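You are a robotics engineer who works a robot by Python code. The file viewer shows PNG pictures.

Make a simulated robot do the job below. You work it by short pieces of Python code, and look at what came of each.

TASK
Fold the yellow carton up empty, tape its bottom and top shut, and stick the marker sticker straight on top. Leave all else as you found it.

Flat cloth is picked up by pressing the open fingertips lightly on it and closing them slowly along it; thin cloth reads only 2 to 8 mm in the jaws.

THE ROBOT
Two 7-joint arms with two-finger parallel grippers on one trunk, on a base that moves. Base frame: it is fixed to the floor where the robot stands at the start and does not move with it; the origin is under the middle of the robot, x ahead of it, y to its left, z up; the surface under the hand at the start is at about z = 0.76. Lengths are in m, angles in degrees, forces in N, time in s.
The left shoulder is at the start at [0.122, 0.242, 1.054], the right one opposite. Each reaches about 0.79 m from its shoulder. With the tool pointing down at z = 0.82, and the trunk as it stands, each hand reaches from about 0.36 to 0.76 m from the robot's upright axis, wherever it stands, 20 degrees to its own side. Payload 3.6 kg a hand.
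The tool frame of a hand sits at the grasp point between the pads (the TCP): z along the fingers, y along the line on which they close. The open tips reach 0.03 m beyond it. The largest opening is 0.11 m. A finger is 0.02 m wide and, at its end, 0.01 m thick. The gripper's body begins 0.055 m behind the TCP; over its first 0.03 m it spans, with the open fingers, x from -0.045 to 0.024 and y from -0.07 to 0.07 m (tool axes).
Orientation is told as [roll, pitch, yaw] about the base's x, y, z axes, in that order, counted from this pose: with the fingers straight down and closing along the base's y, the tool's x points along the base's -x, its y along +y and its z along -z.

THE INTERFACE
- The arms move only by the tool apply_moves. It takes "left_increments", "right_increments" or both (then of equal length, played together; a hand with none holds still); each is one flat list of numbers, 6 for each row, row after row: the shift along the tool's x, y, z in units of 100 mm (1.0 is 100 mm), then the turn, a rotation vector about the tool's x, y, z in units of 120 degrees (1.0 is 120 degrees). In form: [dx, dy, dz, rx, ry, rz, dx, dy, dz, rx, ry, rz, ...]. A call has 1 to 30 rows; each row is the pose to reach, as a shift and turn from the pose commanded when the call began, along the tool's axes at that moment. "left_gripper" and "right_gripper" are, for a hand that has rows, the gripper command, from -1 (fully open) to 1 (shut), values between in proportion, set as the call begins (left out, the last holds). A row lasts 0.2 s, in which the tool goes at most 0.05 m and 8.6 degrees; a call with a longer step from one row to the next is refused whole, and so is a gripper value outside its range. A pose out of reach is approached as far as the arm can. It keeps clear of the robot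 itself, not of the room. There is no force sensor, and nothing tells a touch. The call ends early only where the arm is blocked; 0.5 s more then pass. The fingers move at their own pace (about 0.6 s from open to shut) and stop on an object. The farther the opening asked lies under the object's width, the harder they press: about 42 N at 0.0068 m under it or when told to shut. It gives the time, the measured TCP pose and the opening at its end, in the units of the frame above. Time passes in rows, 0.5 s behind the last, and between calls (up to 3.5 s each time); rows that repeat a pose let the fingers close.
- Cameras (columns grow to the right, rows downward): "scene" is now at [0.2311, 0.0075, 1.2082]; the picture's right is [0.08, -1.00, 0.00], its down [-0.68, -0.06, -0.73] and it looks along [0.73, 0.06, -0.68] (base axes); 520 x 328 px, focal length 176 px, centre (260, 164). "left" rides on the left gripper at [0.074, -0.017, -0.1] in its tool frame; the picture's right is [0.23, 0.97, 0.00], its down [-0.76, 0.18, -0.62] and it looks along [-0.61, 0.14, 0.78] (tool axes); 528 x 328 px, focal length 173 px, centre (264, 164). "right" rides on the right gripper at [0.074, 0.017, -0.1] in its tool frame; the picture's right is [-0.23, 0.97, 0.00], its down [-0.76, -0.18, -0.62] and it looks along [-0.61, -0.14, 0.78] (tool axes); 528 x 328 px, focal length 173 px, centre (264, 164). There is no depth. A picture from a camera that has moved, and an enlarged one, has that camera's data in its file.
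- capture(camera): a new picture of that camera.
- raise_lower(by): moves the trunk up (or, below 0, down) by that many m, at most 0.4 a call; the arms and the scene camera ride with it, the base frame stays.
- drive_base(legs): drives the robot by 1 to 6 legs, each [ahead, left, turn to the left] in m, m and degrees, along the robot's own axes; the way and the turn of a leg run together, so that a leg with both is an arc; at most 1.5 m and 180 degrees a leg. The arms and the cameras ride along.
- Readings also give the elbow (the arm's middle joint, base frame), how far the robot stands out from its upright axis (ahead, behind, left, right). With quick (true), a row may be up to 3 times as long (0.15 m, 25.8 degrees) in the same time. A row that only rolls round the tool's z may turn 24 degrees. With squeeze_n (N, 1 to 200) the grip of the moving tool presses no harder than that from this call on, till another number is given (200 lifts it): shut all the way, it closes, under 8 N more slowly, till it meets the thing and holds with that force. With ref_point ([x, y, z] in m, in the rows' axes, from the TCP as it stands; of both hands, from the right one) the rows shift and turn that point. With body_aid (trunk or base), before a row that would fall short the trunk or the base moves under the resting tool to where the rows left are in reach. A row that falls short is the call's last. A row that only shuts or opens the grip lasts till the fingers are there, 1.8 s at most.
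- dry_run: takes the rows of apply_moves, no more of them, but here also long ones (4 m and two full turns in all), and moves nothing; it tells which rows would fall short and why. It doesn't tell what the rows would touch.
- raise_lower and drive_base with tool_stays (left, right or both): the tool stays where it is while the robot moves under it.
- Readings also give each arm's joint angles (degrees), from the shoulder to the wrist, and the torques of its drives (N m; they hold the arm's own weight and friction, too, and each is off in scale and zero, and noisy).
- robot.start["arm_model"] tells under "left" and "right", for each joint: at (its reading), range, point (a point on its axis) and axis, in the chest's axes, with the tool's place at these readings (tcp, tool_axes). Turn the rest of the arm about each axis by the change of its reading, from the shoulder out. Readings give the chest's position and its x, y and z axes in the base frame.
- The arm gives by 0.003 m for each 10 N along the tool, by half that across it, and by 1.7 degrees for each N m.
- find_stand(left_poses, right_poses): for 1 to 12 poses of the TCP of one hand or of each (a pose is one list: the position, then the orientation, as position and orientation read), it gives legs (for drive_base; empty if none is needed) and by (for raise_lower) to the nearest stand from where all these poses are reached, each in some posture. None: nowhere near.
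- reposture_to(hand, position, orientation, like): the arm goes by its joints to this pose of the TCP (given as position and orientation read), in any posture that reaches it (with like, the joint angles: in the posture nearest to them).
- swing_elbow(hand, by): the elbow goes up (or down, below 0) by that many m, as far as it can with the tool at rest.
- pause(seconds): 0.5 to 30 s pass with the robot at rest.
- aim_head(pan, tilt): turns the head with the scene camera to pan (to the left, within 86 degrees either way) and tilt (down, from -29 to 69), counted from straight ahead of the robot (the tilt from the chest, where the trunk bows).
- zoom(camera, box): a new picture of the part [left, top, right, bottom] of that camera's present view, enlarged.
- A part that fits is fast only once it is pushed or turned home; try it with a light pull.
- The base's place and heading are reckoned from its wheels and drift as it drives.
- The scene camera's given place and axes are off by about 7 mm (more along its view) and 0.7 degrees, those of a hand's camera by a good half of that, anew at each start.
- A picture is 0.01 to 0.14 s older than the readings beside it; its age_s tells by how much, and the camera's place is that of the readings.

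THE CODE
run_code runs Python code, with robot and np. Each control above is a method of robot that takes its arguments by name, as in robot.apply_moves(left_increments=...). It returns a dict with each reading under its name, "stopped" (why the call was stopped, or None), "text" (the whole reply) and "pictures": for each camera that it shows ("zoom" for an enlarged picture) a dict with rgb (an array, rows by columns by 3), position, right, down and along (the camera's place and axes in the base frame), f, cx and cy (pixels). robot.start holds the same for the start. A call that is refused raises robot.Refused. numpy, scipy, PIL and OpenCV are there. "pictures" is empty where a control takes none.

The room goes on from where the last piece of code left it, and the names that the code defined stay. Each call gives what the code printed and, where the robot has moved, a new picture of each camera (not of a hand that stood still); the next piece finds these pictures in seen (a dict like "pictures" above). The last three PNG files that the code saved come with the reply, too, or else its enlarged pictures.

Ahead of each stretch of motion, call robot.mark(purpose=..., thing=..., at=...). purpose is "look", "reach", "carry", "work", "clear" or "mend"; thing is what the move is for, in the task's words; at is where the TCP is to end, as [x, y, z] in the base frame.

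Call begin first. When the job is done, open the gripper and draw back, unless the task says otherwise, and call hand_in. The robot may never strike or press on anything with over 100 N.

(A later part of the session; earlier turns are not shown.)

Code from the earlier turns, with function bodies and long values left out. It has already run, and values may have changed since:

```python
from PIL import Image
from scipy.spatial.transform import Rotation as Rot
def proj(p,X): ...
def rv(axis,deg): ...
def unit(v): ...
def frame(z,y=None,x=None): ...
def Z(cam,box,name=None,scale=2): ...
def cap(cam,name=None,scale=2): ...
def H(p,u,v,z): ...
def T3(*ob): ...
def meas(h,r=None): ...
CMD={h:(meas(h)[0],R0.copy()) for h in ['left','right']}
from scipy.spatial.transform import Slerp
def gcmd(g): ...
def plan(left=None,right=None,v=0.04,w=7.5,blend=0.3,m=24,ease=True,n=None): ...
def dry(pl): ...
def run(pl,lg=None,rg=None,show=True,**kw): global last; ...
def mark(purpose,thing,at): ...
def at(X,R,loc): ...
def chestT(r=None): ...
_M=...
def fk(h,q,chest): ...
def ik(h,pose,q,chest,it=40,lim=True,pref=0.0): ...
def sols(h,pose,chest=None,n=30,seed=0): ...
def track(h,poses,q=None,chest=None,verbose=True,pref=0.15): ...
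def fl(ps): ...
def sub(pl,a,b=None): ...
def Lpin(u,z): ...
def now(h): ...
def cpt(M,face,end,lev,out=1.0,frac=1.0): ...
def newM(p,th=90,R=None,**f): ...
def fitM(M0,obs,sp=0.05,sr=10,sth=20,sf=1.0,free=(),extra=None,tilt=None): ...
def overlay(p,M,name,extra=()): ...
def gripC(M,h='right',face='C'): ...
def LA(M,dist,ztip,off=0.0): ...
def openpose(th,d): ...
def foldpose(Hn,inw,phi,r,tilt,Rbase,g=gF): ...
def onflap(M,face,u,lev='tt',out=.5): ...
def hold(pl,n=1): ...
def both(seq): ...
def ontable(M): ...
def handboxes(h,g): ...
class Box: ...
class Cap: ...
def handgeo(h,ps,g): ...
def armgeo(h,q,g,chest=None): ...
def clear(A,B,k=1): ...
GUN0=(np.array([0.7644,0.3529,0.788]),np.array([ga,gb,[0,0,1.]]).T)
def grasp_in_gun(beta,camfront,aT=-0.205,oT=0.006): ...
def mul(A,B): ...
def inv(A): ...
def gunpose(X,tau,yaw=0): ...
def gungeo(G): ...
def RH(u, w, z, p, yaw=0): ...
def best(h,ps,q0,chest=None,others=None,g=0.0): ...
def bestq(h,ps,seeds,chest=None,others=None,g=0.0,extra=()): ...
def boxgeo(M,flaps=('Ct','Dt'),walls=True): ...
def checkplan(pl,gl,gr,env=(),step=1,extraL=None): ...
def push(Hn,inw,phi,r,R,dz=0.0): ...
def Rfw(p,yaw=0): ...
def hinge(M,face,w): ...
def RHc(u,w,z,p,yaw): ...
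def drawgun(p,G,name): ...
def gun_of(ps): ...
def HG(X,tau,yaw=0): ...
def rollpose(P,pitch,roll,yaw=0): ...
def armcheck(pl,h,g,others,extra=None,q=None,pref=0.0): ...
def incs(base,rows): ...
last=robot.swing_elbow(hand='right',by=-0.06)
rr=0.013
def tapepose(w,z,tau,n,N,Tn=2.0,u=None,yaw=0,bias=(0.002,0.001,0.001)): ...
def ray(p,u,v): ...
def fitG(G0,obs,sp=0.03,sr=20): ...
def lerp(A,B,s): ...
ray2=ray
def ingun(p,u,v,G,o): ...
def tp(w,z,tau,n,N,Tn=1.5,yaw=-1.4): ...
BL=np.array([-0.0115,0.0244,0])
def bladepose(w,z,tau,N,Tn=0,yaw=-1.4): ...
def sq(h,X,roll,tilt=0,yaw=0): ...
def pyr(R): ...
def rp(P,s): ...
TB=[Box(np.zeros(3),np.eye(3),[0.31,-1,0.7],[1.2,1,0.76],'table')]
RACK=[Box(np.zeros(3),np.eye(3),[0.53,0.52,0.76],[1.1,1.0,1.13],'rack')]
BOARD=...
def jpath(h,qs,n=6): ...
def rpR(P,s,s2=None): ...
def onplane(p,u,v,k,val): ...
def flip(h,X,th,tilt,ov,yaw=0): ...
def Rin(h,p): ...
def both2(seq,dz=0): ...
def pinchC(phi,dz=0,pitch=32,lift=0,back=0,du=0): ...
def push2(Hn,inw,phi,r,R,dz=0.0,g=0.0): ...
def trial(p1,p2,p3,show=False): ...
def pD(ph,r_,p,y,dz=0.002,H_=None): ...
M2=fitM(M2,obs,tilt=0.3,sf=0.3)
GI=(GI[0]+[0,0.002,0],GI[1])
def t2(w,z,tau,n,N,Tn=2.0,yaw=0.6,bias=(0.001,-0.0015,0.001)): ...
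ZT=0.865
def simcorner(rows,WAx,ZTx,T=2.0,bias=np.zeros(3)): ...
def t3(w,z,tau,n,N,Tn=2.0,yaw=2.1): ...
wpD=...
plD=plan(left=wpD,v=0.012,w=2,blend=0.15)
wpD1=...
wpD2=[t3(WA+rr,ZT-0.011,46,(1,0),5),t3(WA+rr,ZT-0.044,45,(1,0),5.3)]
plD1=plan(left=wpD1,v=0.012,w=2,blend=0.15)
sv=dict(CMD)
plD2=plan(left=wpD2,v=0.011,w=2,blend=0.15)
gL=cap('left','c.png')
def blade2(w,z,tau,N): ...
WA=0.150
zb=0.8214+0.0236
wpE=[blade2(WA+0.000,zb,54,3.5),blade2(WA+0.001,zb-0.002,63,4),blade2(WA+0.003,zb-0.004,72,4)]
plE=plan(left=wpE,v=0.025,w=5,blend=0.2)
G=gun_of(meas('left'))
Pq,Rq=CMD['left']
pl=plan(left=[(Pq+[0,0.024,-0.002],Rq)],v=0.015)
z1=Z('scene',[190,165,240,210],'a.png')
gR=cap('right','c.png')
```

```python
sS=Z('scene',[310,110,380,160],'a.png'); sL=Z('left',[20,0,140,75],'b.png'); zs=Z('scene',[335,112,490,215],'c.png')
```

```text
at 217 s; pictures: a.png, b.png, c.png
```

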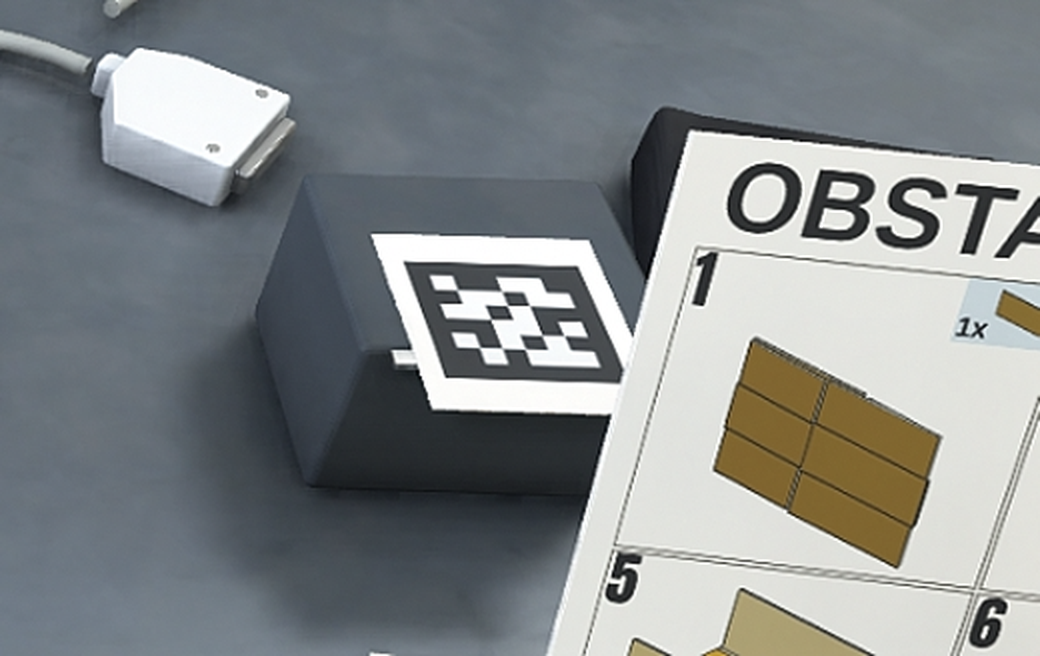

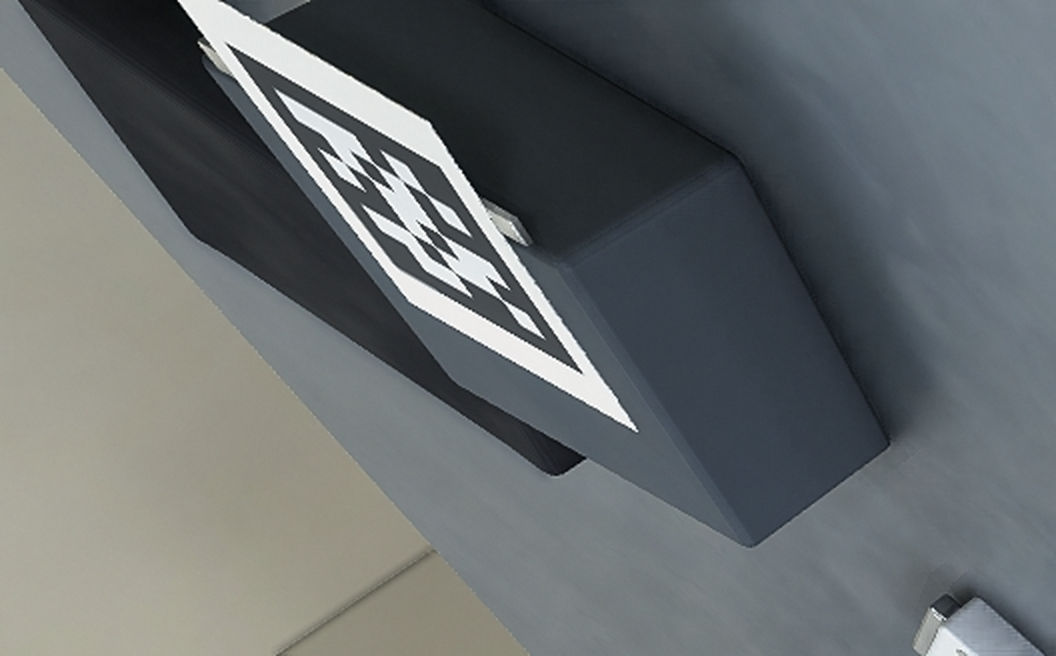

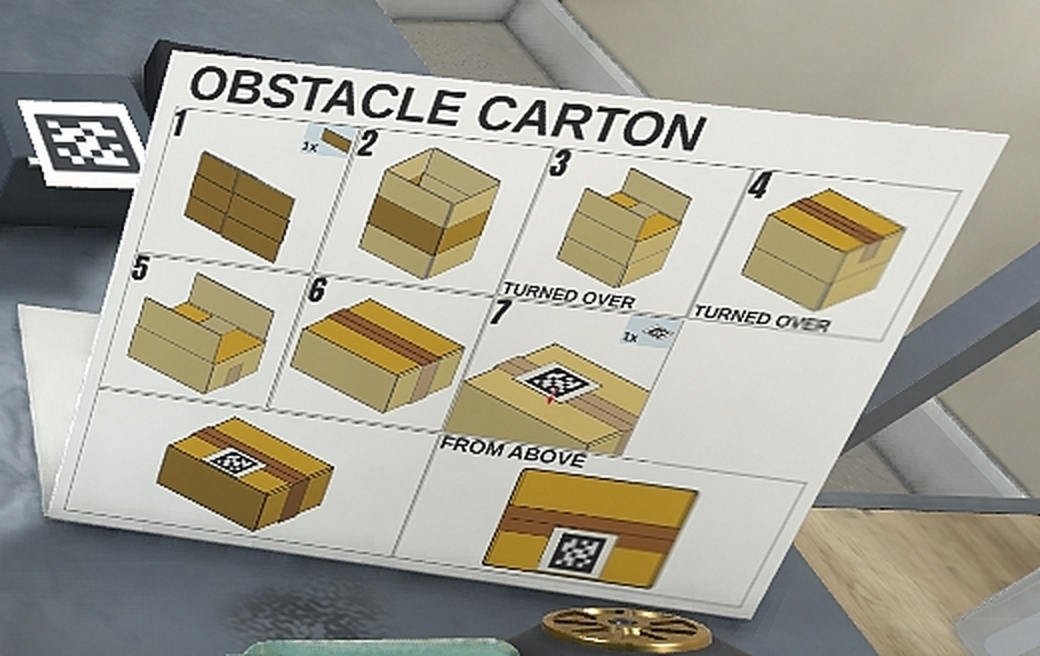

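```python
PT={}
for nm,a_,b_ in [('NL',(434,409),(430,122)),('FL',(371,234),(638,432)),('FR',(589,240),(408,303)),('bNL',(442,376),(441,168)),('bFL',(405,261),(583,375)),('bFR',(579,266),(408,277)),('bar',(393,363),(519,218)),('dNLt',(358,362),(562,262)),('dNLb',(310,487),(740,160)),('dFLt',(308,177),(752,546)),('dFLb',(256,316),(890,442)),('dFRt',(599,184),(455,382))]:
    PT[nm],e=T3((sS,*a_),(sL,*b_)); print(nm,PT[nm],e)
import cv2
im=cv2.resize(zs['rgb'],None,fx=2,fy=2,interpolation=cv2.INTER_CUBIC)
z6=Z('scene',[400,180,445,210],'c.png')
def conv(u,v):
    c,d=ray2(zs,u,v); return proj(z6,c+d)*2
srcp=np.float32([conv(*x) for x in [(519,468),(699,490),(656,588),(484,565)]]); dst=np.float32([(100,50),(100+801,50),(901,50+555),(100,605)])
im6=cv2.resize(z6['rgb'],None,fx=2,fy=2,interpolation=cv2.INTER_CUBIC)
Image.fromarray(cv2.warpPerspective(im6,cv2.getPerspectiveTransform(srcp,dst),(1000,660))).save('a.png')
```

```text
NL [ 0.7609 -0.3808  0.8312] [0.0, 0.0]
FL [ 0.8595 -0.3836  0.8339] [0.0001, 0.0001]
FR [ 0.8559 -0.4682  0.8342] [0.0003, 0.0003]
bNL [ 0.7754 -0.387   0.8341] [0.0003, 0.0003]
bFL [ 0.8432 -0.3924  0.8337] [0.0002, 0.0002]
bFR [ 0.845  -0.4619  0.8308] [0.0009, 0.0009]
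bar [ 0.7858 -0.3731  0.8302] [0.0011, 0.0011]
dNLt [ 0.7889 -0.36    0.8316] [0.0017, 0.0017]
dNLb [ 0.7961 -0.3663  0.7577] [0.0005, 0.0005]
dFLt [ 0.9016 -0.3706  0.8299] [0.0002, 0.0002]
dFLb [ 0.8996 -0.3691  0.7591] [0.0006, 0.0006]
dFRt [ 0.8955 -0.4866  0.8315] [0.0005, 0.0005]
at 217 s; pictures: c.png, a.png
```

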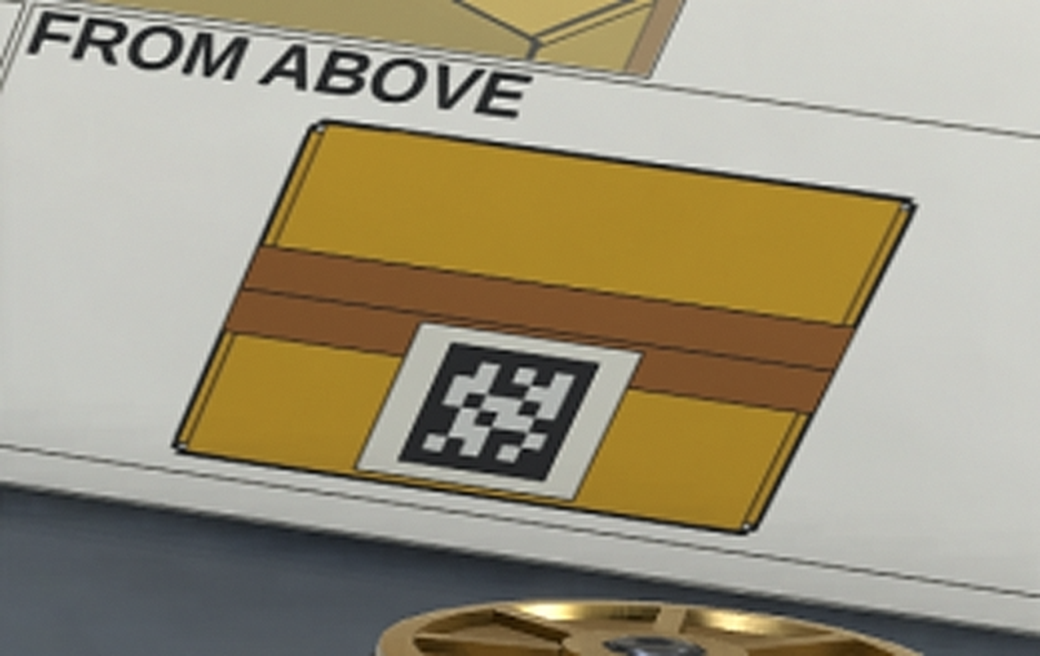

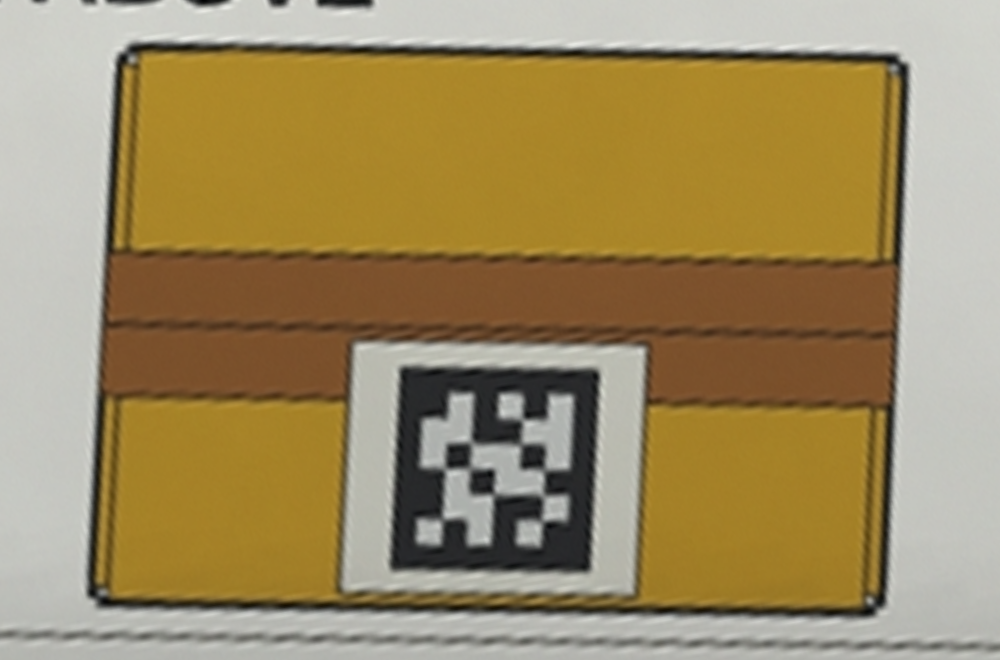

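```python
SNL=np.array([0.7608,-0.3808,0.8335]); syaw=-2.0
SF=(SNL,rv([0,0,1],syaw))          # sticker frame: origin at the tab's left corner, x along its length, y to its left
def grip_in_sticker(yaw,pitch,tx,ty):
    R=rollpose((0,0,0),pitch,-90,yaw)[1]; return at([tx,ty,0],R,[0,0,0.03])
boxc=np.array([0.4787,0.0187]); byaw=0.6
def stick_target(dz=0.0,roll=0):
    Rb=rv([0,0,1],byaw); o=np.r_[boxc,0.866]+Rb@np.array([-0.0885,-0.05,0])
    Rs=Rb@rv([0,0,1],90); return (o+[0,0,dz],Rs@rv([0,1,0],roll))
c0=chestT()
for yaw,tx,ty in ((-40,0.0145,-0.013),(-50,0.0138,-0.017),(-60,0.013,-0.022)):
    GS=grip_in_sticker(yaw,8,tx,ty); pk_=mul(SF,GS); pl_=mul(stick_target(0.013,7),GS)
    for dzc in (-0.15,-0.2,-0.25,-0.3):
        c=(c0[0]+[0,0,dzc],c0[1]); o=[]
        for ps in (pk_,pl_):
            best=None
            for sd in ([60,10,-90,40,0,-60,-150],[40,0,-40,40,-40,-60,-120],[50,30,-100,130,0,-70,-160],[80,20,-120,60,30,-50,-170],[20,30,-60,130,-30,-70,-140]):
                q,e,a,pts=ik('right',ps,sd,c,it=60,pref=0.2); rg=_M['right'][5]; m=np.minimum(q-rg[:,0],rg[:,1]-q).min()
                if e<0.002 and a<1 and q[5]<0 and (best is None or m>best[1]): best=(q,m,pts)
            o.append(None if best is None else (np.round(best[0]).astype(int).tolist(),int(best[1]),np.round(best[2][3],2).tolist(),clear(armgeo('right',best[0],0.02,c),BOARD)[0][0]))
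        print(yaw,dzc,o)
```

```text
-40 -0.15 [None, ([88, 43, -128, 135, -23, -58, -148], 9, [0.29, -0.44, 1.06], 0.258)]
-40 -0.2 [([78, 16, -97, 32, 17, -68, -142], 29, [0.35, -0.3, 0.96], 0.005), ([100, 43, -129, 141, -14, -60, -147], 3, [0.3, -0.44, 1.06], 0.255)]
-40 -0.25 [([85, 21, -101, 44, 25, -75, -143], 28, [0.35, -0.33, 0.95], 0.005), None]
-40 -0.3 [([91, 24, -104, 50, 32, -78, -146], 26, [0.35, -0.34, 0.93], 0.005), None]
-50 -0.15 [None, ([84, 37, -126, 136, -11, -79, -146], 7, [0.31, -0.41, 1.04], 0.241)]
-50 -0.2 [None, ([95, 37, -126, 143, -1, -81, -144], 1, [0.32, -0.41, 1.04], 0.233)]
-50 -0.25 [([81, 5, -89, 13, 18, -70, -150], 11, [0.36, -0.24, 0.93], 0.005), None]
-50 -0.3 [([88, 13, -97, 30, 31, -80, -149], 23, [0.36, -0.28, 0.92], 0.005), None]
-60 -0.15 [None, ([79, 32, -122, 136, 0, -98, -141], 7, [0.32, -0.38, 1.02], 0.223)]
-60 -0.2 [None, ([89, 31, -121, 143, 11, -103, -139], 1, [0.33, -0.38, 1.01], 0.211)]
-60 -0.25 [None, None]
-60 -0.3 [None, None]
at 217 s; pictures: none, as the robot has not moved
```

```python
BOARD=[BOARD[0],Box(np.zeros(3),np.eye(3),[0.5,-0.8,0.76],[0.72,-0.335,0.768],'foot')]
DISP=[Box(np.zeros(3),np.eye(3),[0.790,-0.49,0.76],[0.902,-0.363,0.832],'disp'),Box(np.zeros(3),np.eye(3),[0.785,-0.478,0.826],[0.795,-0.372,0.832],'bar')]
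GS=grip_in_sticker(-40,12,0.0145,-0.013); pkS=mul(SF,GS); print(pkS[0],pyr(pkS[1]))
DZ=-0.22
P1=(pkS[0]-0.085*pkS[1][:,2]+[0,0.005,0.01-DZ],pkS[1])
place=mul(GUN0,GI)
a0=pyr(CMD['left'][1]); a0[1]-=360; a1=pyr(place[1]); print(a0,a1)
wp=[rp((0.49,0.255,1.085),0.1),rp((0.50,0.265,1.06),0.35),rp((0.505,0.285,0.99),0.65),rp((0.51,0.325,0.88),0.9),(place[0]+[-0.002,0.001,0.02],place[1])]
b0=pyr(CMD['right'][1]); b1=pyr(P1[1]); print(b0,b1)
wR=[rpR(CMD['right'][0]+[0.004,-0.004,0.035],0.03,0.0),rpR((0.47,-0.07,0.99),0.3,0.25),rpR((0.55,-0.16,1.04),0.6,0.6),rpR((0.63,-0.26,1.07),0.88,0.88),P1]
plG=plan(left=wp,right=wR,v=0.045,w=8.3)
env=boxgeo(M2,flaps=('Ct','Dt'))
armcheck(sub(plG,1),'left',0.022,{'box':env,'table':TB,'rack':RACK},extra=lambda ps:gungeo(gun_of(ps)))
qP=armcheck(sub(plG,1),'right',0.024,{'box':env,'board':BOARD}); dry(plG)
c=(c0[0]+[0,0,DZ],c0[1])
for dz_ in (0,-0.05,-0.1,-0.15,-0.22): print(dz_,clear(armgeo('right',qP,0.024,(c0[0]+[0,0,dz_],c0[1])),BOARD+DISP+TB+env)[0])
q=qP
for s in (0.06,0.03,0):
    ps=(pkS[0]-s*pkS[1][:,2],pkS[1]); q,e,a,pts=ik('right',ps,q,c,it=40); print(np.round(q),'%.4f'%e,clear(armgeo('right',q,0.024,c),BOARD+DISP+TB,3))
```

```text
[ 0.753  -0.3747  0.8397] [ 12. -90. -42.]
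[  55.4508 -213.0174  -26.0572] [30.   0.   9.2]
[32.  0. 30.] [ 12. -90. -42.]
3 [ 67  65 -64 124  78 -78  54] e 0.000 elb [0.19 0.52 1.2 ] wr [0.38 0.3  1.22]
7 [ 64  66 -68 125  64 -73  27] e 0.000 elb [0.19 0.52 1.19] wr [0.37 0.29 1.19]
11 [ 61  66 -74 124  48 -70   3] e 0.000 elb [0.19 0.52 1.18] wr [0.36 0.29 1.15]
15 [ 58  65 -81 119  29 -65 -19] e 0.000 elb [0.18 0.51 1.17] wr [0.36 0.29 1.09]
19 [ 55  60 -91 108   8 -61 -36] e 0.000 elb [0.19 0.5  1.14] wr [0.35 0.31 1.  ]
23 [ 51  52 -99  90  -9 -60 -44] e 0.000 elb [0.21 0.47 1.11] wr [0.35 0.32 0.91]
{'box': ((0.028, 'g.roll', 'Ct'), 2), 'table': ((0.02, 'g.nose', 'table'), 23), 'rack': ((0.057, 'g.roll', 'rack'), 19)}
3 [ 53  29 -93 120  13 -88 -81] e 0.000 elb [ 0.27 -0.37  1.07] wr [ 0.28 -0.08  1.04]
7 [ 58  32 -89 122  21 -99 -88] e 0.000 elb [ 0.28 -0.38  1.09] wr [ 0.31 -0.1   1.07]
11 [  64   34  -88  118   28 -107  -97] e 0.000 elb [ 0.29 -0.39  1.12] wr [ 0.34 -0.11  1.1 ]
15 [  70   35  -88  111   33 -111 -107] e 0.000 elb [ 0.3  -0.4   1.14] wr [ 0.39 -0.13  1.11]
19 [  76   35  -90   97   36 -112 -119] e 0.000 elb [ 0.31 -0.39  1.17] wr [ 0.46 -0.15  1.12]
23 [  83   29  -95   72   36 -101 -136] e 0.000 elb [ 0.33 -0.36  1.2 ] wr [ 0.55 -0.19  1.13]
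{'box': ((0.014, 'r.f-1', 'Dt'), 0), 'board': ((0.052, 'r.f-1', 'board'), 22)}
DRY 25 every row is in reach
0 (0.053, 'r.F-1', 'board')
-0.05 (0.029, 'r.f-1', 'board')
-0.1 (0.03, 'r.f1', 'board')
-0.15 (0.04, 'r.conn', 'board')
-0.22 (0.033, 'r.wrist', 'Bw')
[  83.   27.  -98.   64.   32.  -92. -138.] 0.0000 [(0.032, 'r.conn', 'board'), (0.038, 'r.body', 'board'), (0.039, 'r.body', 'table')]
[  84.   24. -100.   54.   30.  -82. -141.] 0.0001 [(0.026, 'r.body', 'foot'), (0.028, 'r.f-1', 'bar'), (0.031, 'r.f1', 'bar')]
[  83.   20. -102.   39.   28.  -71. -145.] 0.0000 [(0.007, 'r.f-1', 'bar'), (0.01, 'r.f-1', 'disp'), (0.013, 'r.f1', 'bar')]
at 217 s; pictures: scene
```

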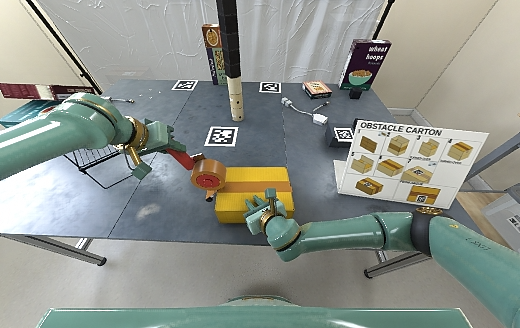

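```python
mark('carry','tape gun (back to its place)',place[0])
run(plG,rg=gcmd(0.024))
G=gun_of(meas('left')); print(G[0],G[1].T)
gS=Z('scene',[130,110,260,210],'a.png'); drawgun(gS,G,'a.png'); gR=cap('right','b.png'); mS=Z('scene',[200,145,310,235],'c.png')
```

```text
left P [0.514  0.3417 0.8087] err mm [ 1.7 -3.1 -3.5] rot err [-1.2  0.7 -0.2] w 0.0218 q [51.8, 51.7, -99.1, 89.7, -8.6, -58.5, -44.2] elb [0.21 0.47 1.1 ]
right P [ 0.6873 -0.3106  1.088 ] err mm [-3.9  3.4  0.6] rot err [-0.3  0.4  0. ] w 0.024 q [83.2, 29.3, -94.6, 74.0, 36.2, -103.1, -136.0] elb [ 0.34 -0.37  1.2 ]
t 222.7 stopped None chest [0.0355 0.0006 1.2592]
[0.7641 0.35   0.8012] [[ 0.9875  0.1567 -0.0154]
 [-0.157   0.9874 -0.0179]
 [ 0.0124  0.0201  0.9997]]
at 223 s; pictures: scene, right, left, a.png, b.png, c.png
```

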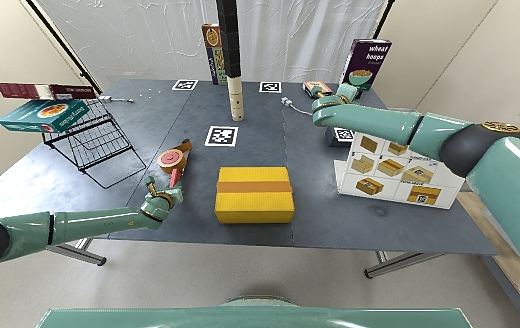

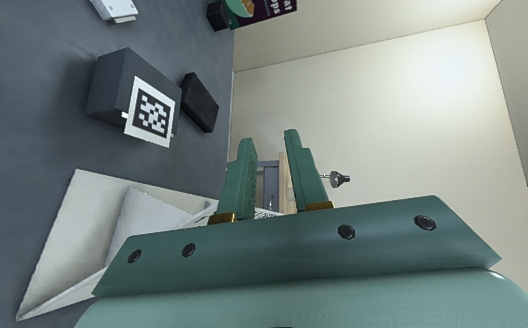

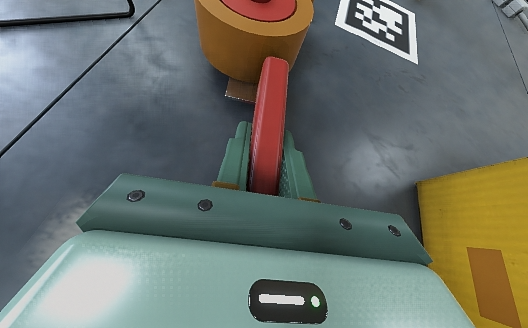

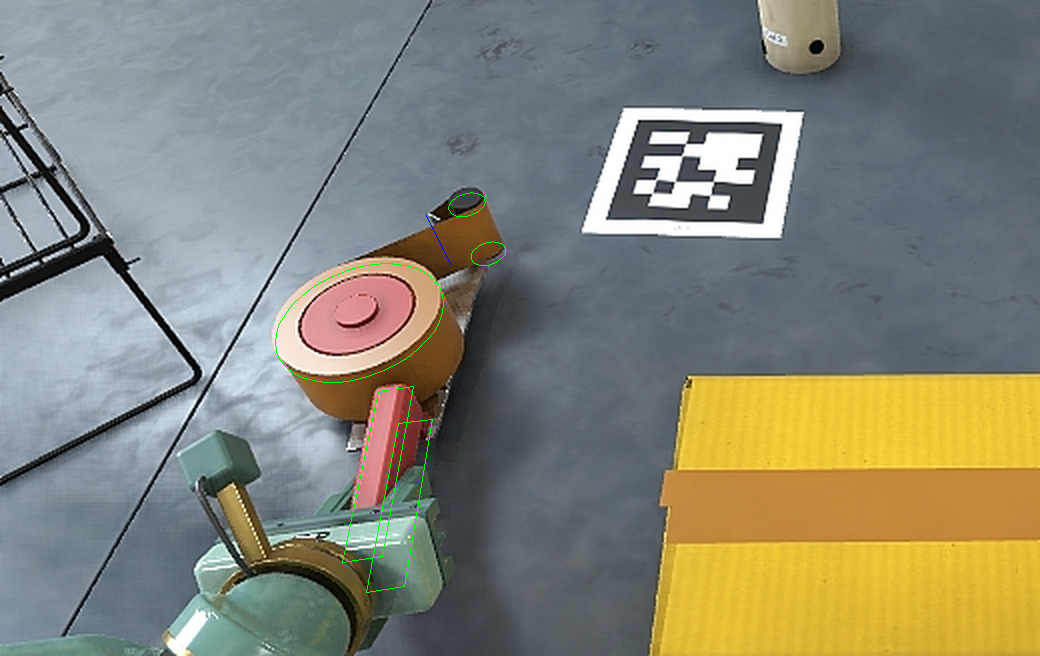

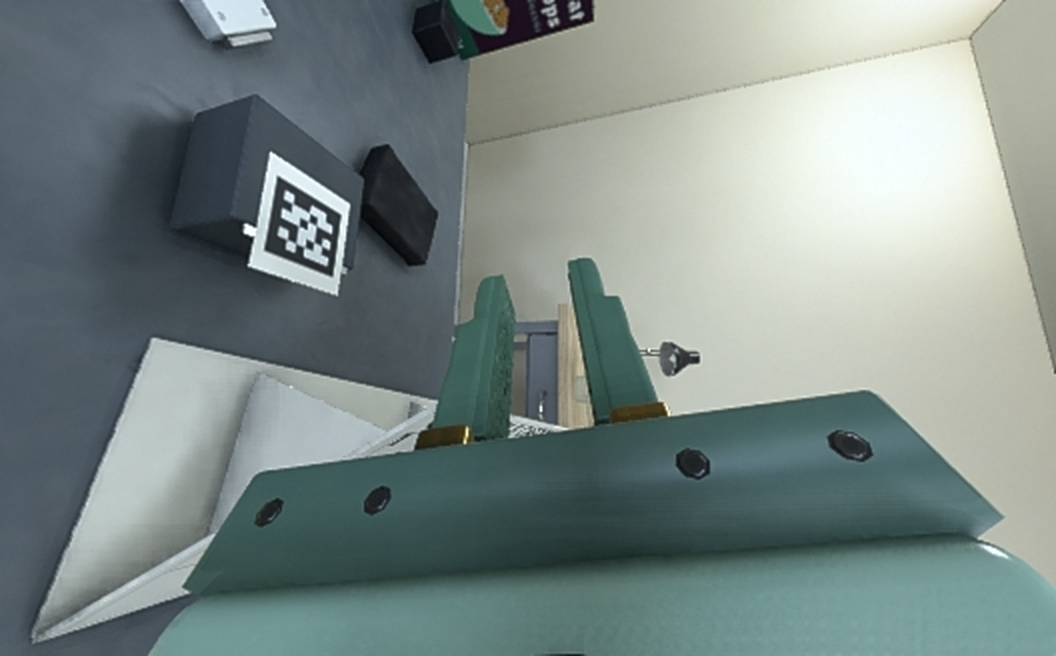

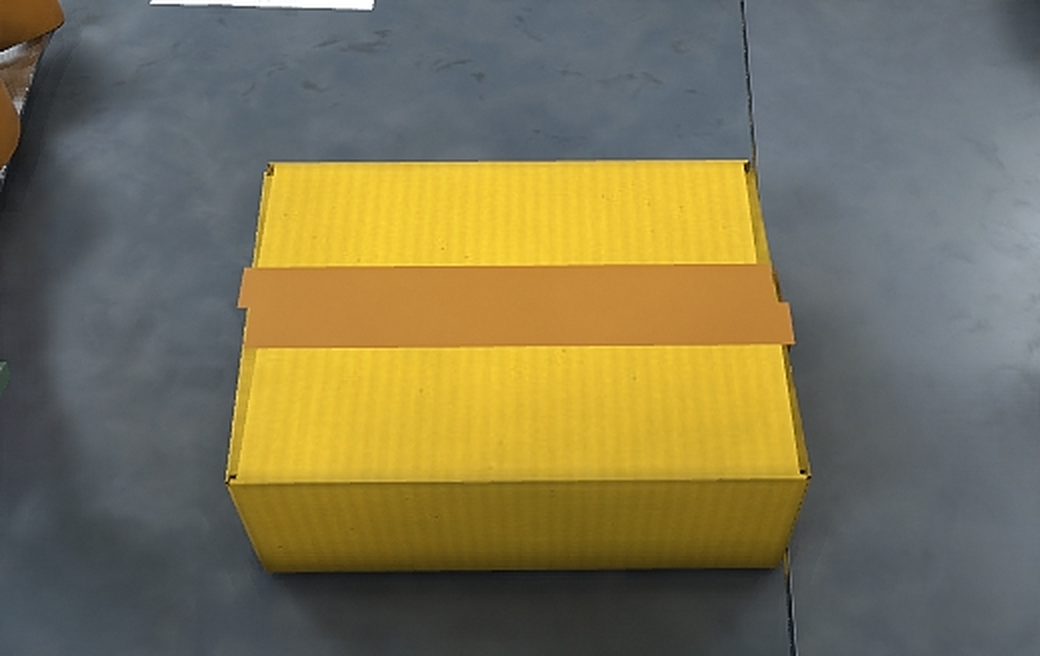

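```python
Pq,Rq=CMD['left']; dn=(Pq+[0,0.001,-0.0165],rv([1,0,0],0.6)@rv([0,1,0],-0.5)@Rq)
run(plan(left=[dn],v=0.012))
G=gun_of(meas('left')); print(G[0],last['left_joint torques'])
Rpl=frame([0,0,-1],x=[0,1,0])
ready=at([0.44,0.215,0.93],Rpl,[0,0,0.03])
S2=Slerp([0,1],Rot.from_matrix([dn[1],Rpl]))
wL=[(dn[0]-0.03*dn[1][:,2]+[0,0,0.035],dn[1]),(np.array([0.46,0.31,0.90]),S2(0.3).as_matrix()),(np.array([0.445,0.26,0.95]),S2(0.75).as_matrix()),ready]
mark('clear','tape gun',ready[0])
run({'left':[CMD['left']]},lg=gcmd(0.05),show=False)
plL=plan(left=wL,v=0.045,w=8.3)
armcheck(sub(plL,1),'left',0.05,{'box':env,'gun':gungeo(GUN0)}); dry(plL)
run(sub(plL,0,3))
gL=cap('left','a.png'); gS=Z('scene',[130,110,260,210],'b.png'); drawgun(gS,GUN0,'b.png')
```

```text
left P [0.5136 0.3436 0.792 ] err mm [ 1.4 -2.2 -3.7] rot err [-0.7  0.4 -0.1] w 0.0218 q [49.8, 49.5, -98.9, 85.7, -12.3, -58.4, -41.6] elb [0.21 0.46 1.09]
right P [ 0.6873 -0.3106  1.088 ] err mm [-3.9  3.4  0.6] rot err [-0.3  0.4  0. ] w 0.024 q [83.2, 29.3, -94.6, 74.0, 36.3, -103.1, -136.0] elb [ 0.34 -0.37  1.2 ]
t 223.7 stopped None chest [0.0355 0.0006 1.2592]
[0.7638 0.3522 0.7883] [14.45, 5.76, 8.75, 1.23, -1.36, -1.43, -0.08]
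3 [ 54  58 -86 117  36 -90 -41] e 0.000 elb [0.2  0.49 1.13] wr [0.34 0.26 1.03]
7 [  59   52  -75  117   77 -111  -18] e 0.000 elb [0.23 0.47 1.14] wr [0.39 0.23 1.11]
11 [  65   46  -72  109  104 -114    3] e 0.000 elb [0.26 0.45 1.15] wr [0.44 0.22 1.15]
12 [  65   46  -72  108  107 -113    5] e 0.000 elb [0.27 0.45 1.15] wr [0.44 0.21 1.15]
{'box': ((0.086, 'l.f1', 'Ct'), 12), 'gun': ((0.027, 'l.f-1', 'g.handle'), 0)}
DRY 14 every row is in reach
left P [0.4781 0.3275 0.8657] err mm [ 2.9 -0.6 -3. ] rot err [-0.7  0.1 -0.3] w 0.0498 q [51.7, 58.3, -92.4, 109.4, 12.2, -74.9, -47.0] elb [0.19 0.49 1.13]
right P [ 0.6868 -0.3108  1.088 ] err mm [-4.4  3.2  0.6] rot err [-0.3  0.4  0. ] w 0.024 q [83.2, 29.3, -94.6, 74.0, 36.2, -103.1, -136.0] elb [ 0.33 -0.37  1.2 ]
t 225.9 stopped None chest [0.035  0.0003 1.2592]
at 226 s; pictures: scene, left, a.png, b.png
```

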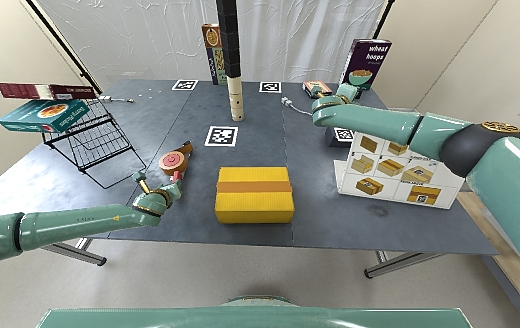

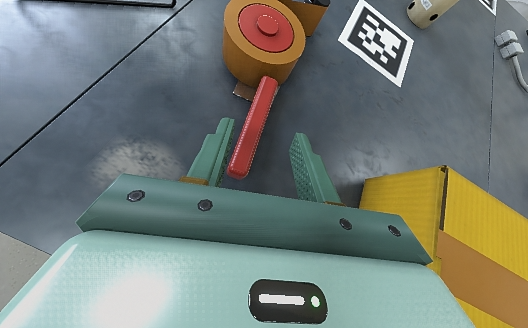

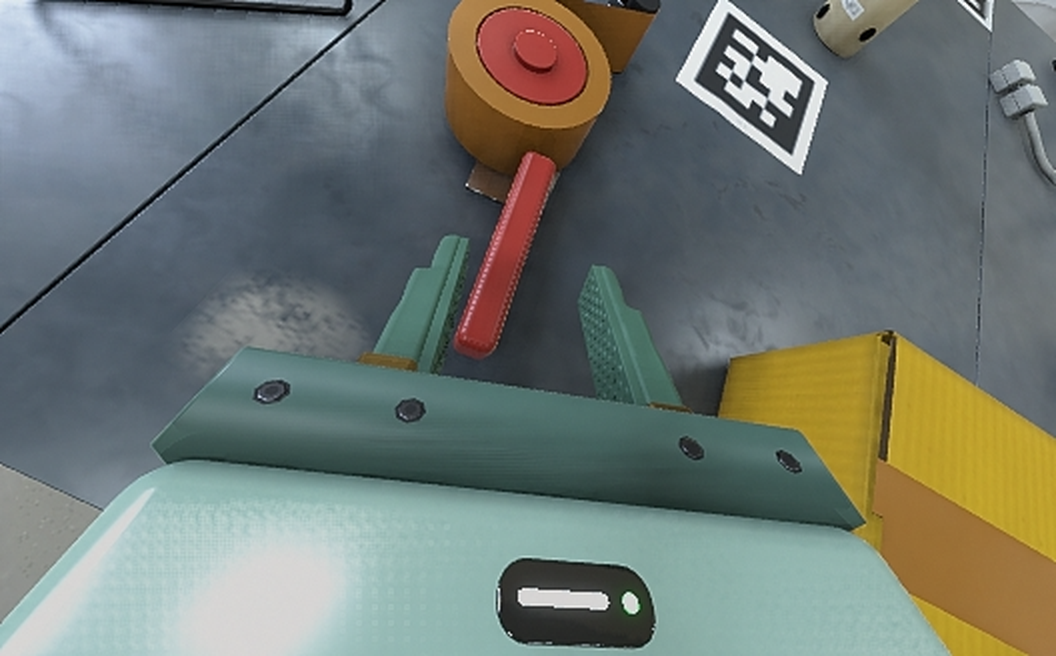

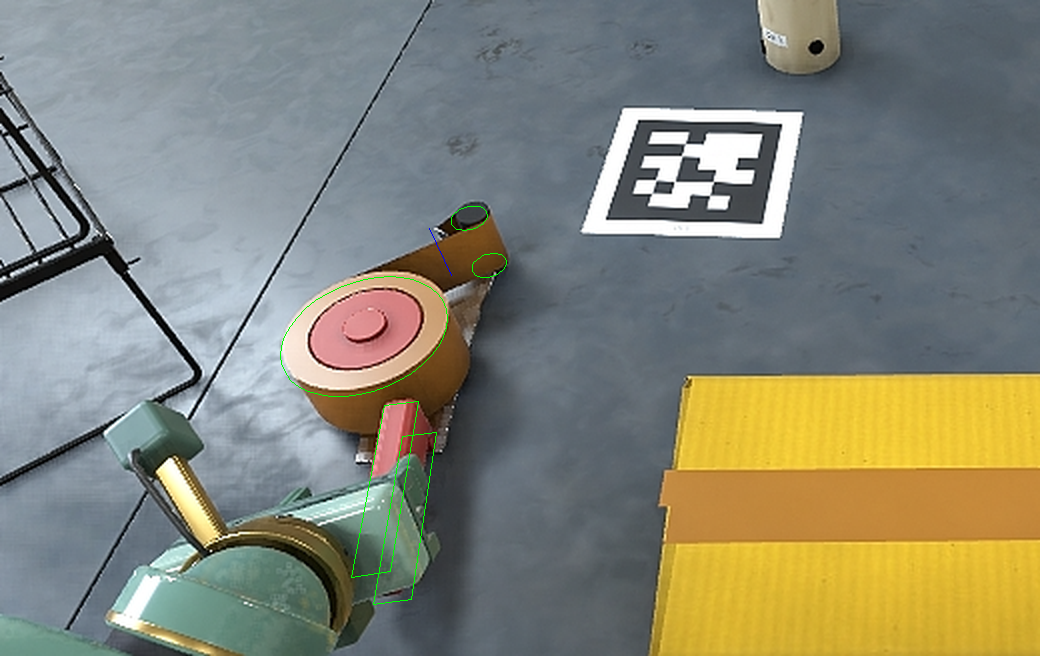

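```python
run(sub(plL,3))
gL=cap('left','a.png')
```

```text
left P [0.4409 0.2157 0.9604] err mm [0.9 0.7 0.4] rot err [-0.5 -0.1 -0. ] w 0.0498 q [66.8, 45.8, -73.4, 107.5, 106.5, -111.1, 4.5] elb [0.26 0.45 1.15]
right P [ 0.6868 -0.3107  1.0883] err mm [-4.4  3.3  0.9] rot err [-0.3  0.4  0. ] w 0.024 q [83.3, 29.3, -94.6, 74.0, 36.3, -103.1, -136.0] elb [ 0.33 -0.37  1.2 ]
t 228.5 stopped None chest [0.035  0.0004 1.2591]
at 228 s; pictures: scene, left, a.png
```

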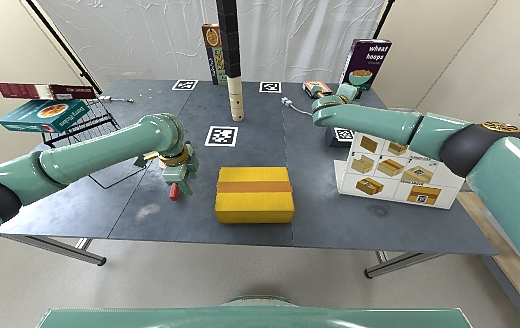

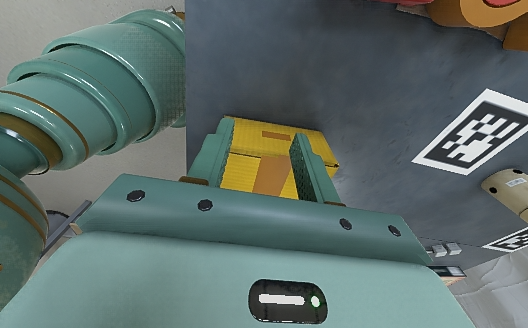

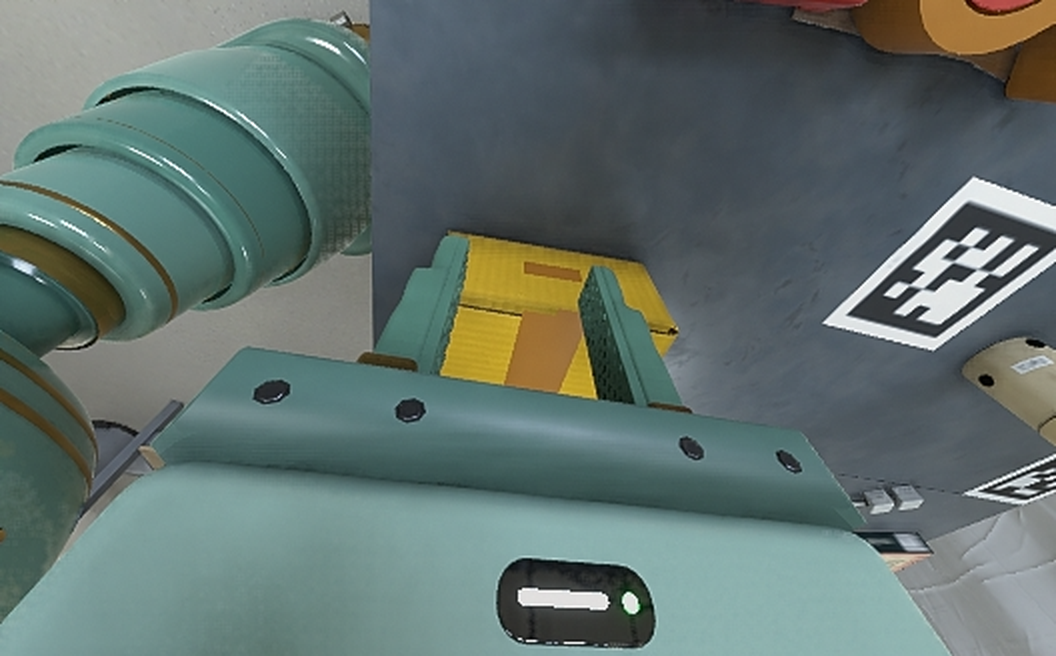

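```python
zw=Z('left',[220,110,320,172],'a.png')
for z_ in (0.76,0.78,0.80,0.82,0.84,0.86): print(z_,np.round(proj(zw,[0.4787,0.1515,z_])*2))
```

```text
0.76 [574. 124.]
0.78 [581. 177.]
0.8 [587. 236.]
0.82 [595. 301.]
0.84 [603. 375.]
0.86 [613. 457.]
at 228 s; pictures: a.png
```

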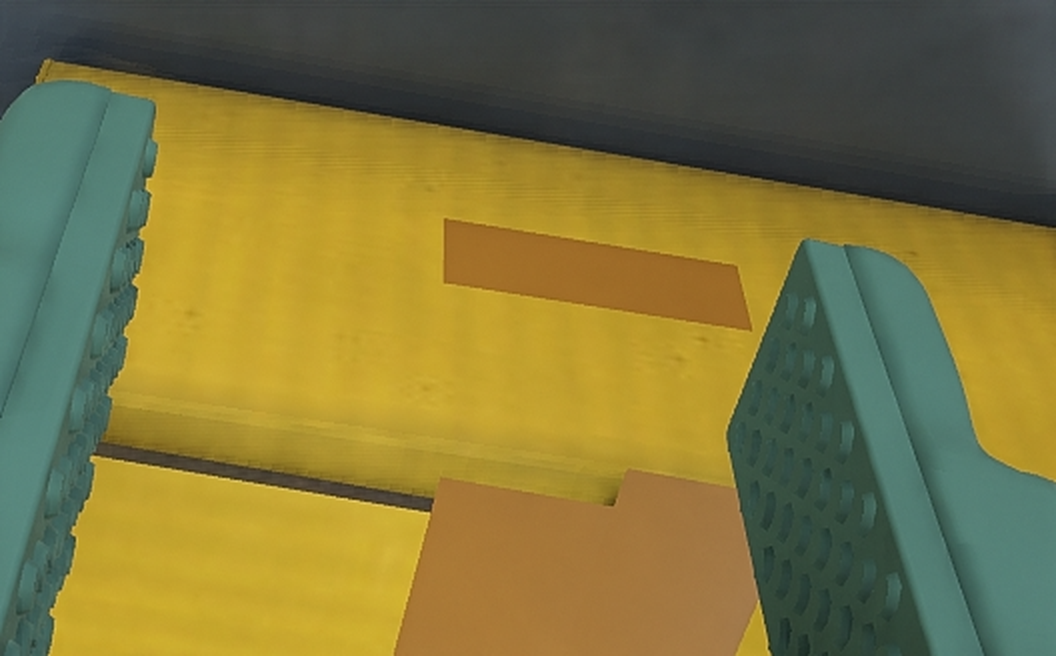

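```python
rS=Z('scene',[0,75,170,200],'a.png')
print([ (u_,v_,H(rS,u_,v_,0.762)) for u_,v_ in [(600,650),(850,530)]])
```

```text
[(600, 650, array([0.4877, 0.5934, 0.762 ])), (850, 530, array([0.6035, 0.4403, 0.762 ]))]
at 228 s; pictures: a.png
```

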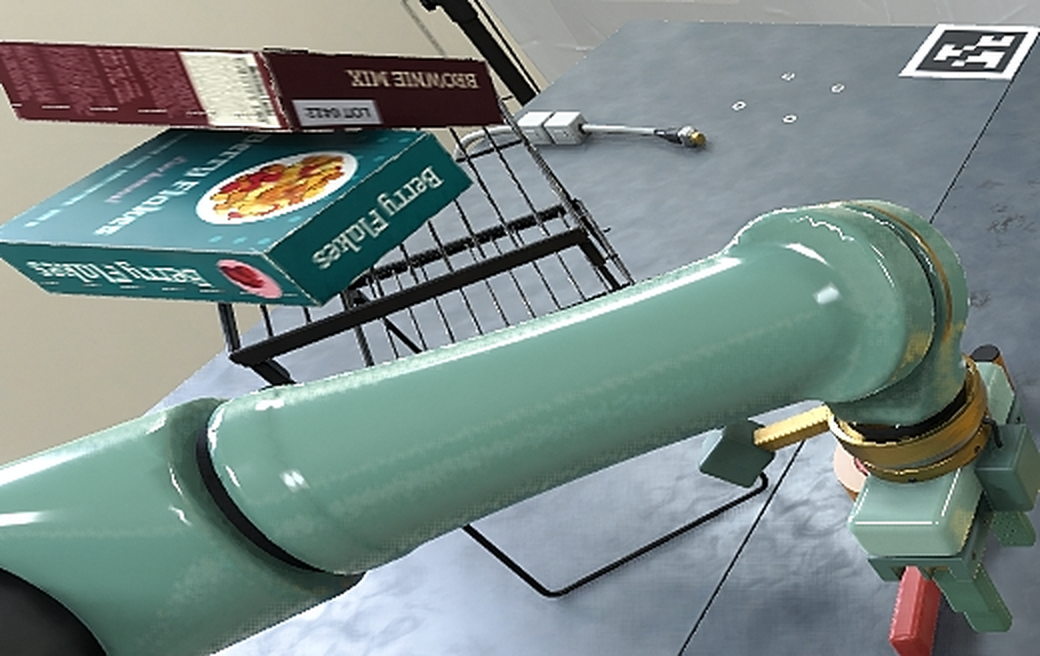

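```python
def boxM(c,yaw): return newM([c[0],c[1],0.811],91.6,rv([0,0,1],yaw),At=90,Bt=90,Ct=90,Dt=90,Ab=90,Bb=90,Cb=90,Db=90)
def gunM(c,yaw,s,z,tau):
    """mirrored gun: travels toward the carton's right end; s: roller's distance left of the carton's middle; tau>90 leans the handle out to the left"""
    X=np.r_[c,0]+rv([0,0,1],yaw)@np.array([0,s,0])+[0,0,z]; return gunpose(X,tau,yaw+180)
GI=grasp_in_gun(60,True,aT=-0.2485,oT=0.004); GI=(GI[0]+[0,0.002,0],GI[1])
ra=np.array([0.65,0.52,0.76]); rb=unit(np.array([0.54,0.66,0.76])-ra)
RACK2=[Box(ra,np.array([rb,np.cross([0,0,1],rb),[0,0,1]]).T,[-0.02,-0.45,0],[0.25,0.03,0.37],'rack2')]
cN=np.array([0.50,0.015]); yN=15; hl=0.133
seqM=[(hl+0.035,0.80,97),(hl+rr,0.778,97),(hl+rr,0.862,95),(hl-0.005,0.878,93),(hl-0.045,0.878,100),(hl-0.045,0.878,144),(hl-0.045,0.884,162)]
q=np.array([51,49,-99,86,-12,-58,-42.]); ch=chestT(); pk2=mul(GUN0,GI)
b0=pyr(pk2[1]); 
S3=Slerp([0,1],Rot.from_matrix([pk2[1],mul(gunM(cN,yN,*seqM[0]),GI)[1]]))
pre_=[(pk2[0]+[0,0,0.05],pk2[1]),(np.array([0.50,0.30,0.98]),S3(0.35).as_matrix()),(np.array([0.47,0.24,1.07]),S3(0.75).as_matrix())]
for ps in pre_+[mul(gunM(cN,yN,*x),GI) for x in seqM]:
    q,e=track('left',[ps],q=q,verbose=False,pref=0.0); A=armgeo('left',q,0.022)+gungeo(gun_of(ps)); pts_=fk('left',q,ch)[2]
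    print(np.round(q).astype(int),'%.3f'%e,np.round(pts_[5],2),np.round(gun_of(ps)[0],2),clear(A,RACK2)[0],clear(A,RACK)[0][0],clear(A,TB)[0][0])
```

```text
[ 54  55 -99  96  -5 -61 -48] 0.000 [0.35 0.32 0.94] [0.76 0.35 0.84] (0.039, 'g.roll', 'rack2') 0.065 0.05
[ 85  62 -98 114  71 -74 -85] 0.000 [0.41 0.29 1.15] [0.71 0.3  0.85] (0.083, 'g.roll', 'rack2') 0.114 0.057
[ 101   50  -98   99  134 -101  -89] 0.000 [0.49 0.27 1.26] [0.57 0.21 0.84] (0.183, 'g.roll', 'rack2') 0.196 0.058
[  97   45 -103   85  157 -112  -93] 0.000 [0.53 0.28 1.21] [0.46 0.18 0.8 ] (0.169, 'l.cam', 'rack2') 0.176 0.023
[  94   41 -102   83  154 -109  -94] 0.000 [0.54 0.26 1.18] [0.46 0.16 0.78] (0.188, 'l.cam', 'rack2') 0.18 0.001
[ 105   40 -104   84  164 -119  -83] 0.017 [0.54 0.25 1.27] [0.46 0.16 0.86] (0.197, 'l.cam', 'rack2') 0.219 0.086
[ 106   35 -102   80  164 -123  -78] 0.037 [0.55 0.22 1.29] [0.47 0.14 0.88] (0.223, 'l.cam', 'rack2') 0.237 0.103
[ 101   37  -96   81  164 -118  -82] 0.011 [0.55 0.22 1.28] [0.48 0.1  0.88] (0.228, 'l.cam', 'rack2') 0.223 0.1
[  62   61  -70   76  164 -109 -141] 0.043 [0.48 0.47 1.1 ] [0.48 0.1  0.88] (0.076, 'l.wrist', 'rack2') 0.013 0.059
[  40   46  -36   50  164 -139 -141] 0.085 [0.47 0.52 0.99] [0.48 0.1  0.88] (0.054, 'l.wrist', 'rack2') 0.004 0.034
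at 228 s; pictures: none, as the robot has not moved
```

```python
for yN,cN in ((15,np.array([0.50,0.015])),(22,np.array([0.51,0.01]))):
    print('yaw',yN)
    q=np.array([80,45,-85,85,-30,115,85.])
    for x in [(hl+0.04,0.86,99)]+seqM[1:]:
        ps=mul(gunM(cN,yN,*x),GI)
        for _ in range(3): q,e,a,pts_=ik('left',ps,q,ch,it=30)
        A=armgeo('left',q,0.022)+gungeo(gun_of(ps))
        print(x[2],np.round(q).astype(int),'%.3f'%e,np.round(pts_[3],2),np.round(pts_[5],2),clear(A,RACK2)[0],clear(A,RACK)[0][0],clear(A,TB)[0])
```

```text
yaw 15
99 [  91   48  -82   87 -112  132    8] 0.000 [0.28 0.46 1.24] [0.53 0.3  1.26] (0.158, 'l.cam', 'rack2') 0.18 (0.082, 'g.nose', 'table')
97 [  82   41  -82   83 -114  123   13] 0.000 [0.3  0.43 1.2 ] [0.54 0.26 1.18] (0.188, 'l.cam', 'rack2') 0.173 (0.001, 'g.nose', 'table')
95 [  93   40  -83   84 -113  134   12] 0.000 [0.31 0.42 1.25] [0.54 0.25 1.27] (0.2, 'l.cam', 'rack2') 0.202 (0.086, 'g.nose', 'table')
93 [  95   35  -84   80 -114  136   14] 0.000 [0.33 0.4  1.26] [0.55 0.22 1.29] (0.23, 'l.cam', 'rack2') 0.212 (0.103, 'g.nose', 'table')
100 [  91   36  -79   81 -111  131   15] 0.000 [0.32 0.4  1.24] [0.55 0.22 1.28] (0.23, 'l.cam', 'rack2') 0.203 (0.1, 'g.nose', 'table')
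144 [ 56  60 -62  76 -84 111 -29] 0.000 [0.2  0.5  1.16] [0.48 0.47 1.1 ] (0.077, 'l.wrist', 'rack2') 0.013 (0.059, 'g.roll', 'table')
162 [ 51  52 -66  51 -80 125 -65] 0.000 [0.22 0.47 1.12] [0.47 0.51 0.98] (0.057, 'l.wrist', 'rack2') 0.005 (0.034, 'g.roll', 'table')
yaw 22
99 [  88   51  -78   94 -107  125   23] 0.000 [0.27 0.47 1.23] [0.5  0.3  1.26] (0.168, 'l.cam', 'rack2') 0.18 (0.082, 'g.nose', 'table')
97 [  80   44  -80   89 -110  117   26] 0.000 [0.29 0.44 1.2 ] [0.52 0.26 1.18] (0.191, 'l.cam', 'rack2') 0.177 (0.001, 'g.nose', 'table')
95 [  90   42  -80   89 -109  128   26] 0.000 [0.3  0.43 1.24] [0.52 0.24 1.27] (0.202, 'l.cam', 'rack2') 0.202 (0.086, 'g.nose', 'table')
93 [  93   37  -82   85 -110  131   27] 0.000 [0.32 0.41 1.25] [0.53 0.21 1.29] (0.228, 'l.cam', 'rack2') 0.208 (0.103, 'g.nose', 'table')
100 [  89   38  -76   86 -107  125   29] 0.000 [0.32 0.41 1.24] [0.53 0.22 1.28] (0.228, 'l.cam', 'rack2') 0.202 (0.1, 'g.nose', 'table')
144 [ 48  67 -57  90 -75  95 -16] 0.000 [0.16 0.52 1.16] [0.44 0.46 1.1 ] (0.119, 'l.wrist', 'rack2') 0.055 (0.059, 'g.roll', 'table')
162 [ 38  60 -58  70 -66 104 -50] 0.000 [0.16 0.5  1.12] [0.42 0.5  0.98] (0.105, 'l.wrist', 'rack2') 0.057 (0.034, 'g.roll', 'table')
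at 228 s; pictures: none, as the robot has not moved
```

```python
yN,cN=20,np.array([0.505,0.012])
pk2=mul(GUN0,GI); pre2=(pk2[0]-0.06*pk2[1][:,2]+[0,0,0.025],pk2[1])
for nm,ps in (('pick',pk2),('ready',ready)):
    print(nm,[(np.round(q).astype(int).tolist(),np.round(e,2).tolist()) for q,e in sols('left',ps,n=40) if q[5]>0])
st=mul(gunM(cN,yN,hl+0.04,0.83,99),GI)
S3=Slerp([0,1],Rot.from_matrix([pk2[1],st[1]]))
back_=[(np.array([0.475,0.26,1.06]),S3(0.72).as_matrix()),(np.array([0.50,0.31,0.97]),S3(0.35).as_matrix()),(pk2[0]+[0,0,0.05],pk2[1]),pk2,pre2]
for q0_ in ([88,51,-78,94,-107,125,23],[60,45,-50,94,-120,125,23],[110,50,-105,94,-95,115,23]):
    q=np.array(q0_,float)
    for _ in range(3): q,e,a,pts_=ik('left',st,q,ch,it=30)
    print('start',np.round(q)); track('left',back_,q=q,pref=0.0)
```

```text
pick [([10, -14, 33, 85, -164, 34, -55], [0.1, 0.18, 0.95]), ([24, 46, -59, 85, 137, 47, 87], [0.14, 0.45, 1.04])]
ready [([-64, 146, 40, 108, -97, 58, 138], [0.31, 0.4, 1.33]), ([87, 47, -100, 108, -127, 92, 125], [0.29, 0.45, 1.22]), ([38, 28, -32, 108, 153, 162, 60], [0.23, 0.38, 1.04])]
start [  85.   51.  -80.   93. -108.  123.   19.]
left 0 [  85   54  -79  100 -122  108   27] err 0.000 margin 42 elb [0.26 0.48 1.23]
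left 1 [  68   63  -81  113 -154   77   49] err 0.000 margin 10 elb [0.2  0.51 1.19]
left 2 [  67   56 -111  110 -164   72   97] err 0.302 margin 0 elb [0.22 0.48 1.15]
left 3 [  90   20 -147   96 -164   72  148] err 0.243 margin 0 elb [0.35 0.33 1.2 ]
left 4 [ 103   16 -147  120 -164   85  148] err 0.279 margin 0 elb [0.36 0.31 1.28]
start [  73.   48.  -62.   93. -125.  137.   13.]
left 0 [  72   50  -59  100 -137  123   19] err 0.000 margin 26 elb [0.26 0.47 1.18]
left 1 [  48   59  -55  113 -161   87   37] err 0.000 margin 2 elb [0.19 0.5  1.14]
left 2 [  49   58  -87  109 -164   68   86] err 0.295 margin 0 elb [0.19 0.49 1.12]
left 3 [  89   21 -147   96 -164   73  145] err 0.230 margin 0 elb [0.35 0.34 1.2 ]
left 4 [ 103   17 -147  120 -164   85  148] err 0.277 margin 0 elb [0.36 0.32 1.27]
start [ 102.   51. -104.   93.  -91.  108.   22.]
left 0 [ 104   53 -103  100 -106   93   32] err 0.000 margin 43 elb [0.26 0.48 1.28]
left 1 [  92   62 -109  113 -148   66   61] err 0.000 margin 16 elb [0.22 0.51 1.24]
left 2 [  89   43 -144  110 -164   77  118] err 0.295 margin 0 elb [0.29 0.44 1.21]
left 3 [  90   19 -147   96 -164   73  148] err 0.243 margin 0 elb [0.35 0.33 1.2 ]
left 4 [ 103   16 -147  120 -164   85  148] err 0.279 margin 0 elb [0.36 0.31 1.28]
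at 228 s; pictures: none, as the robot has not moved
```

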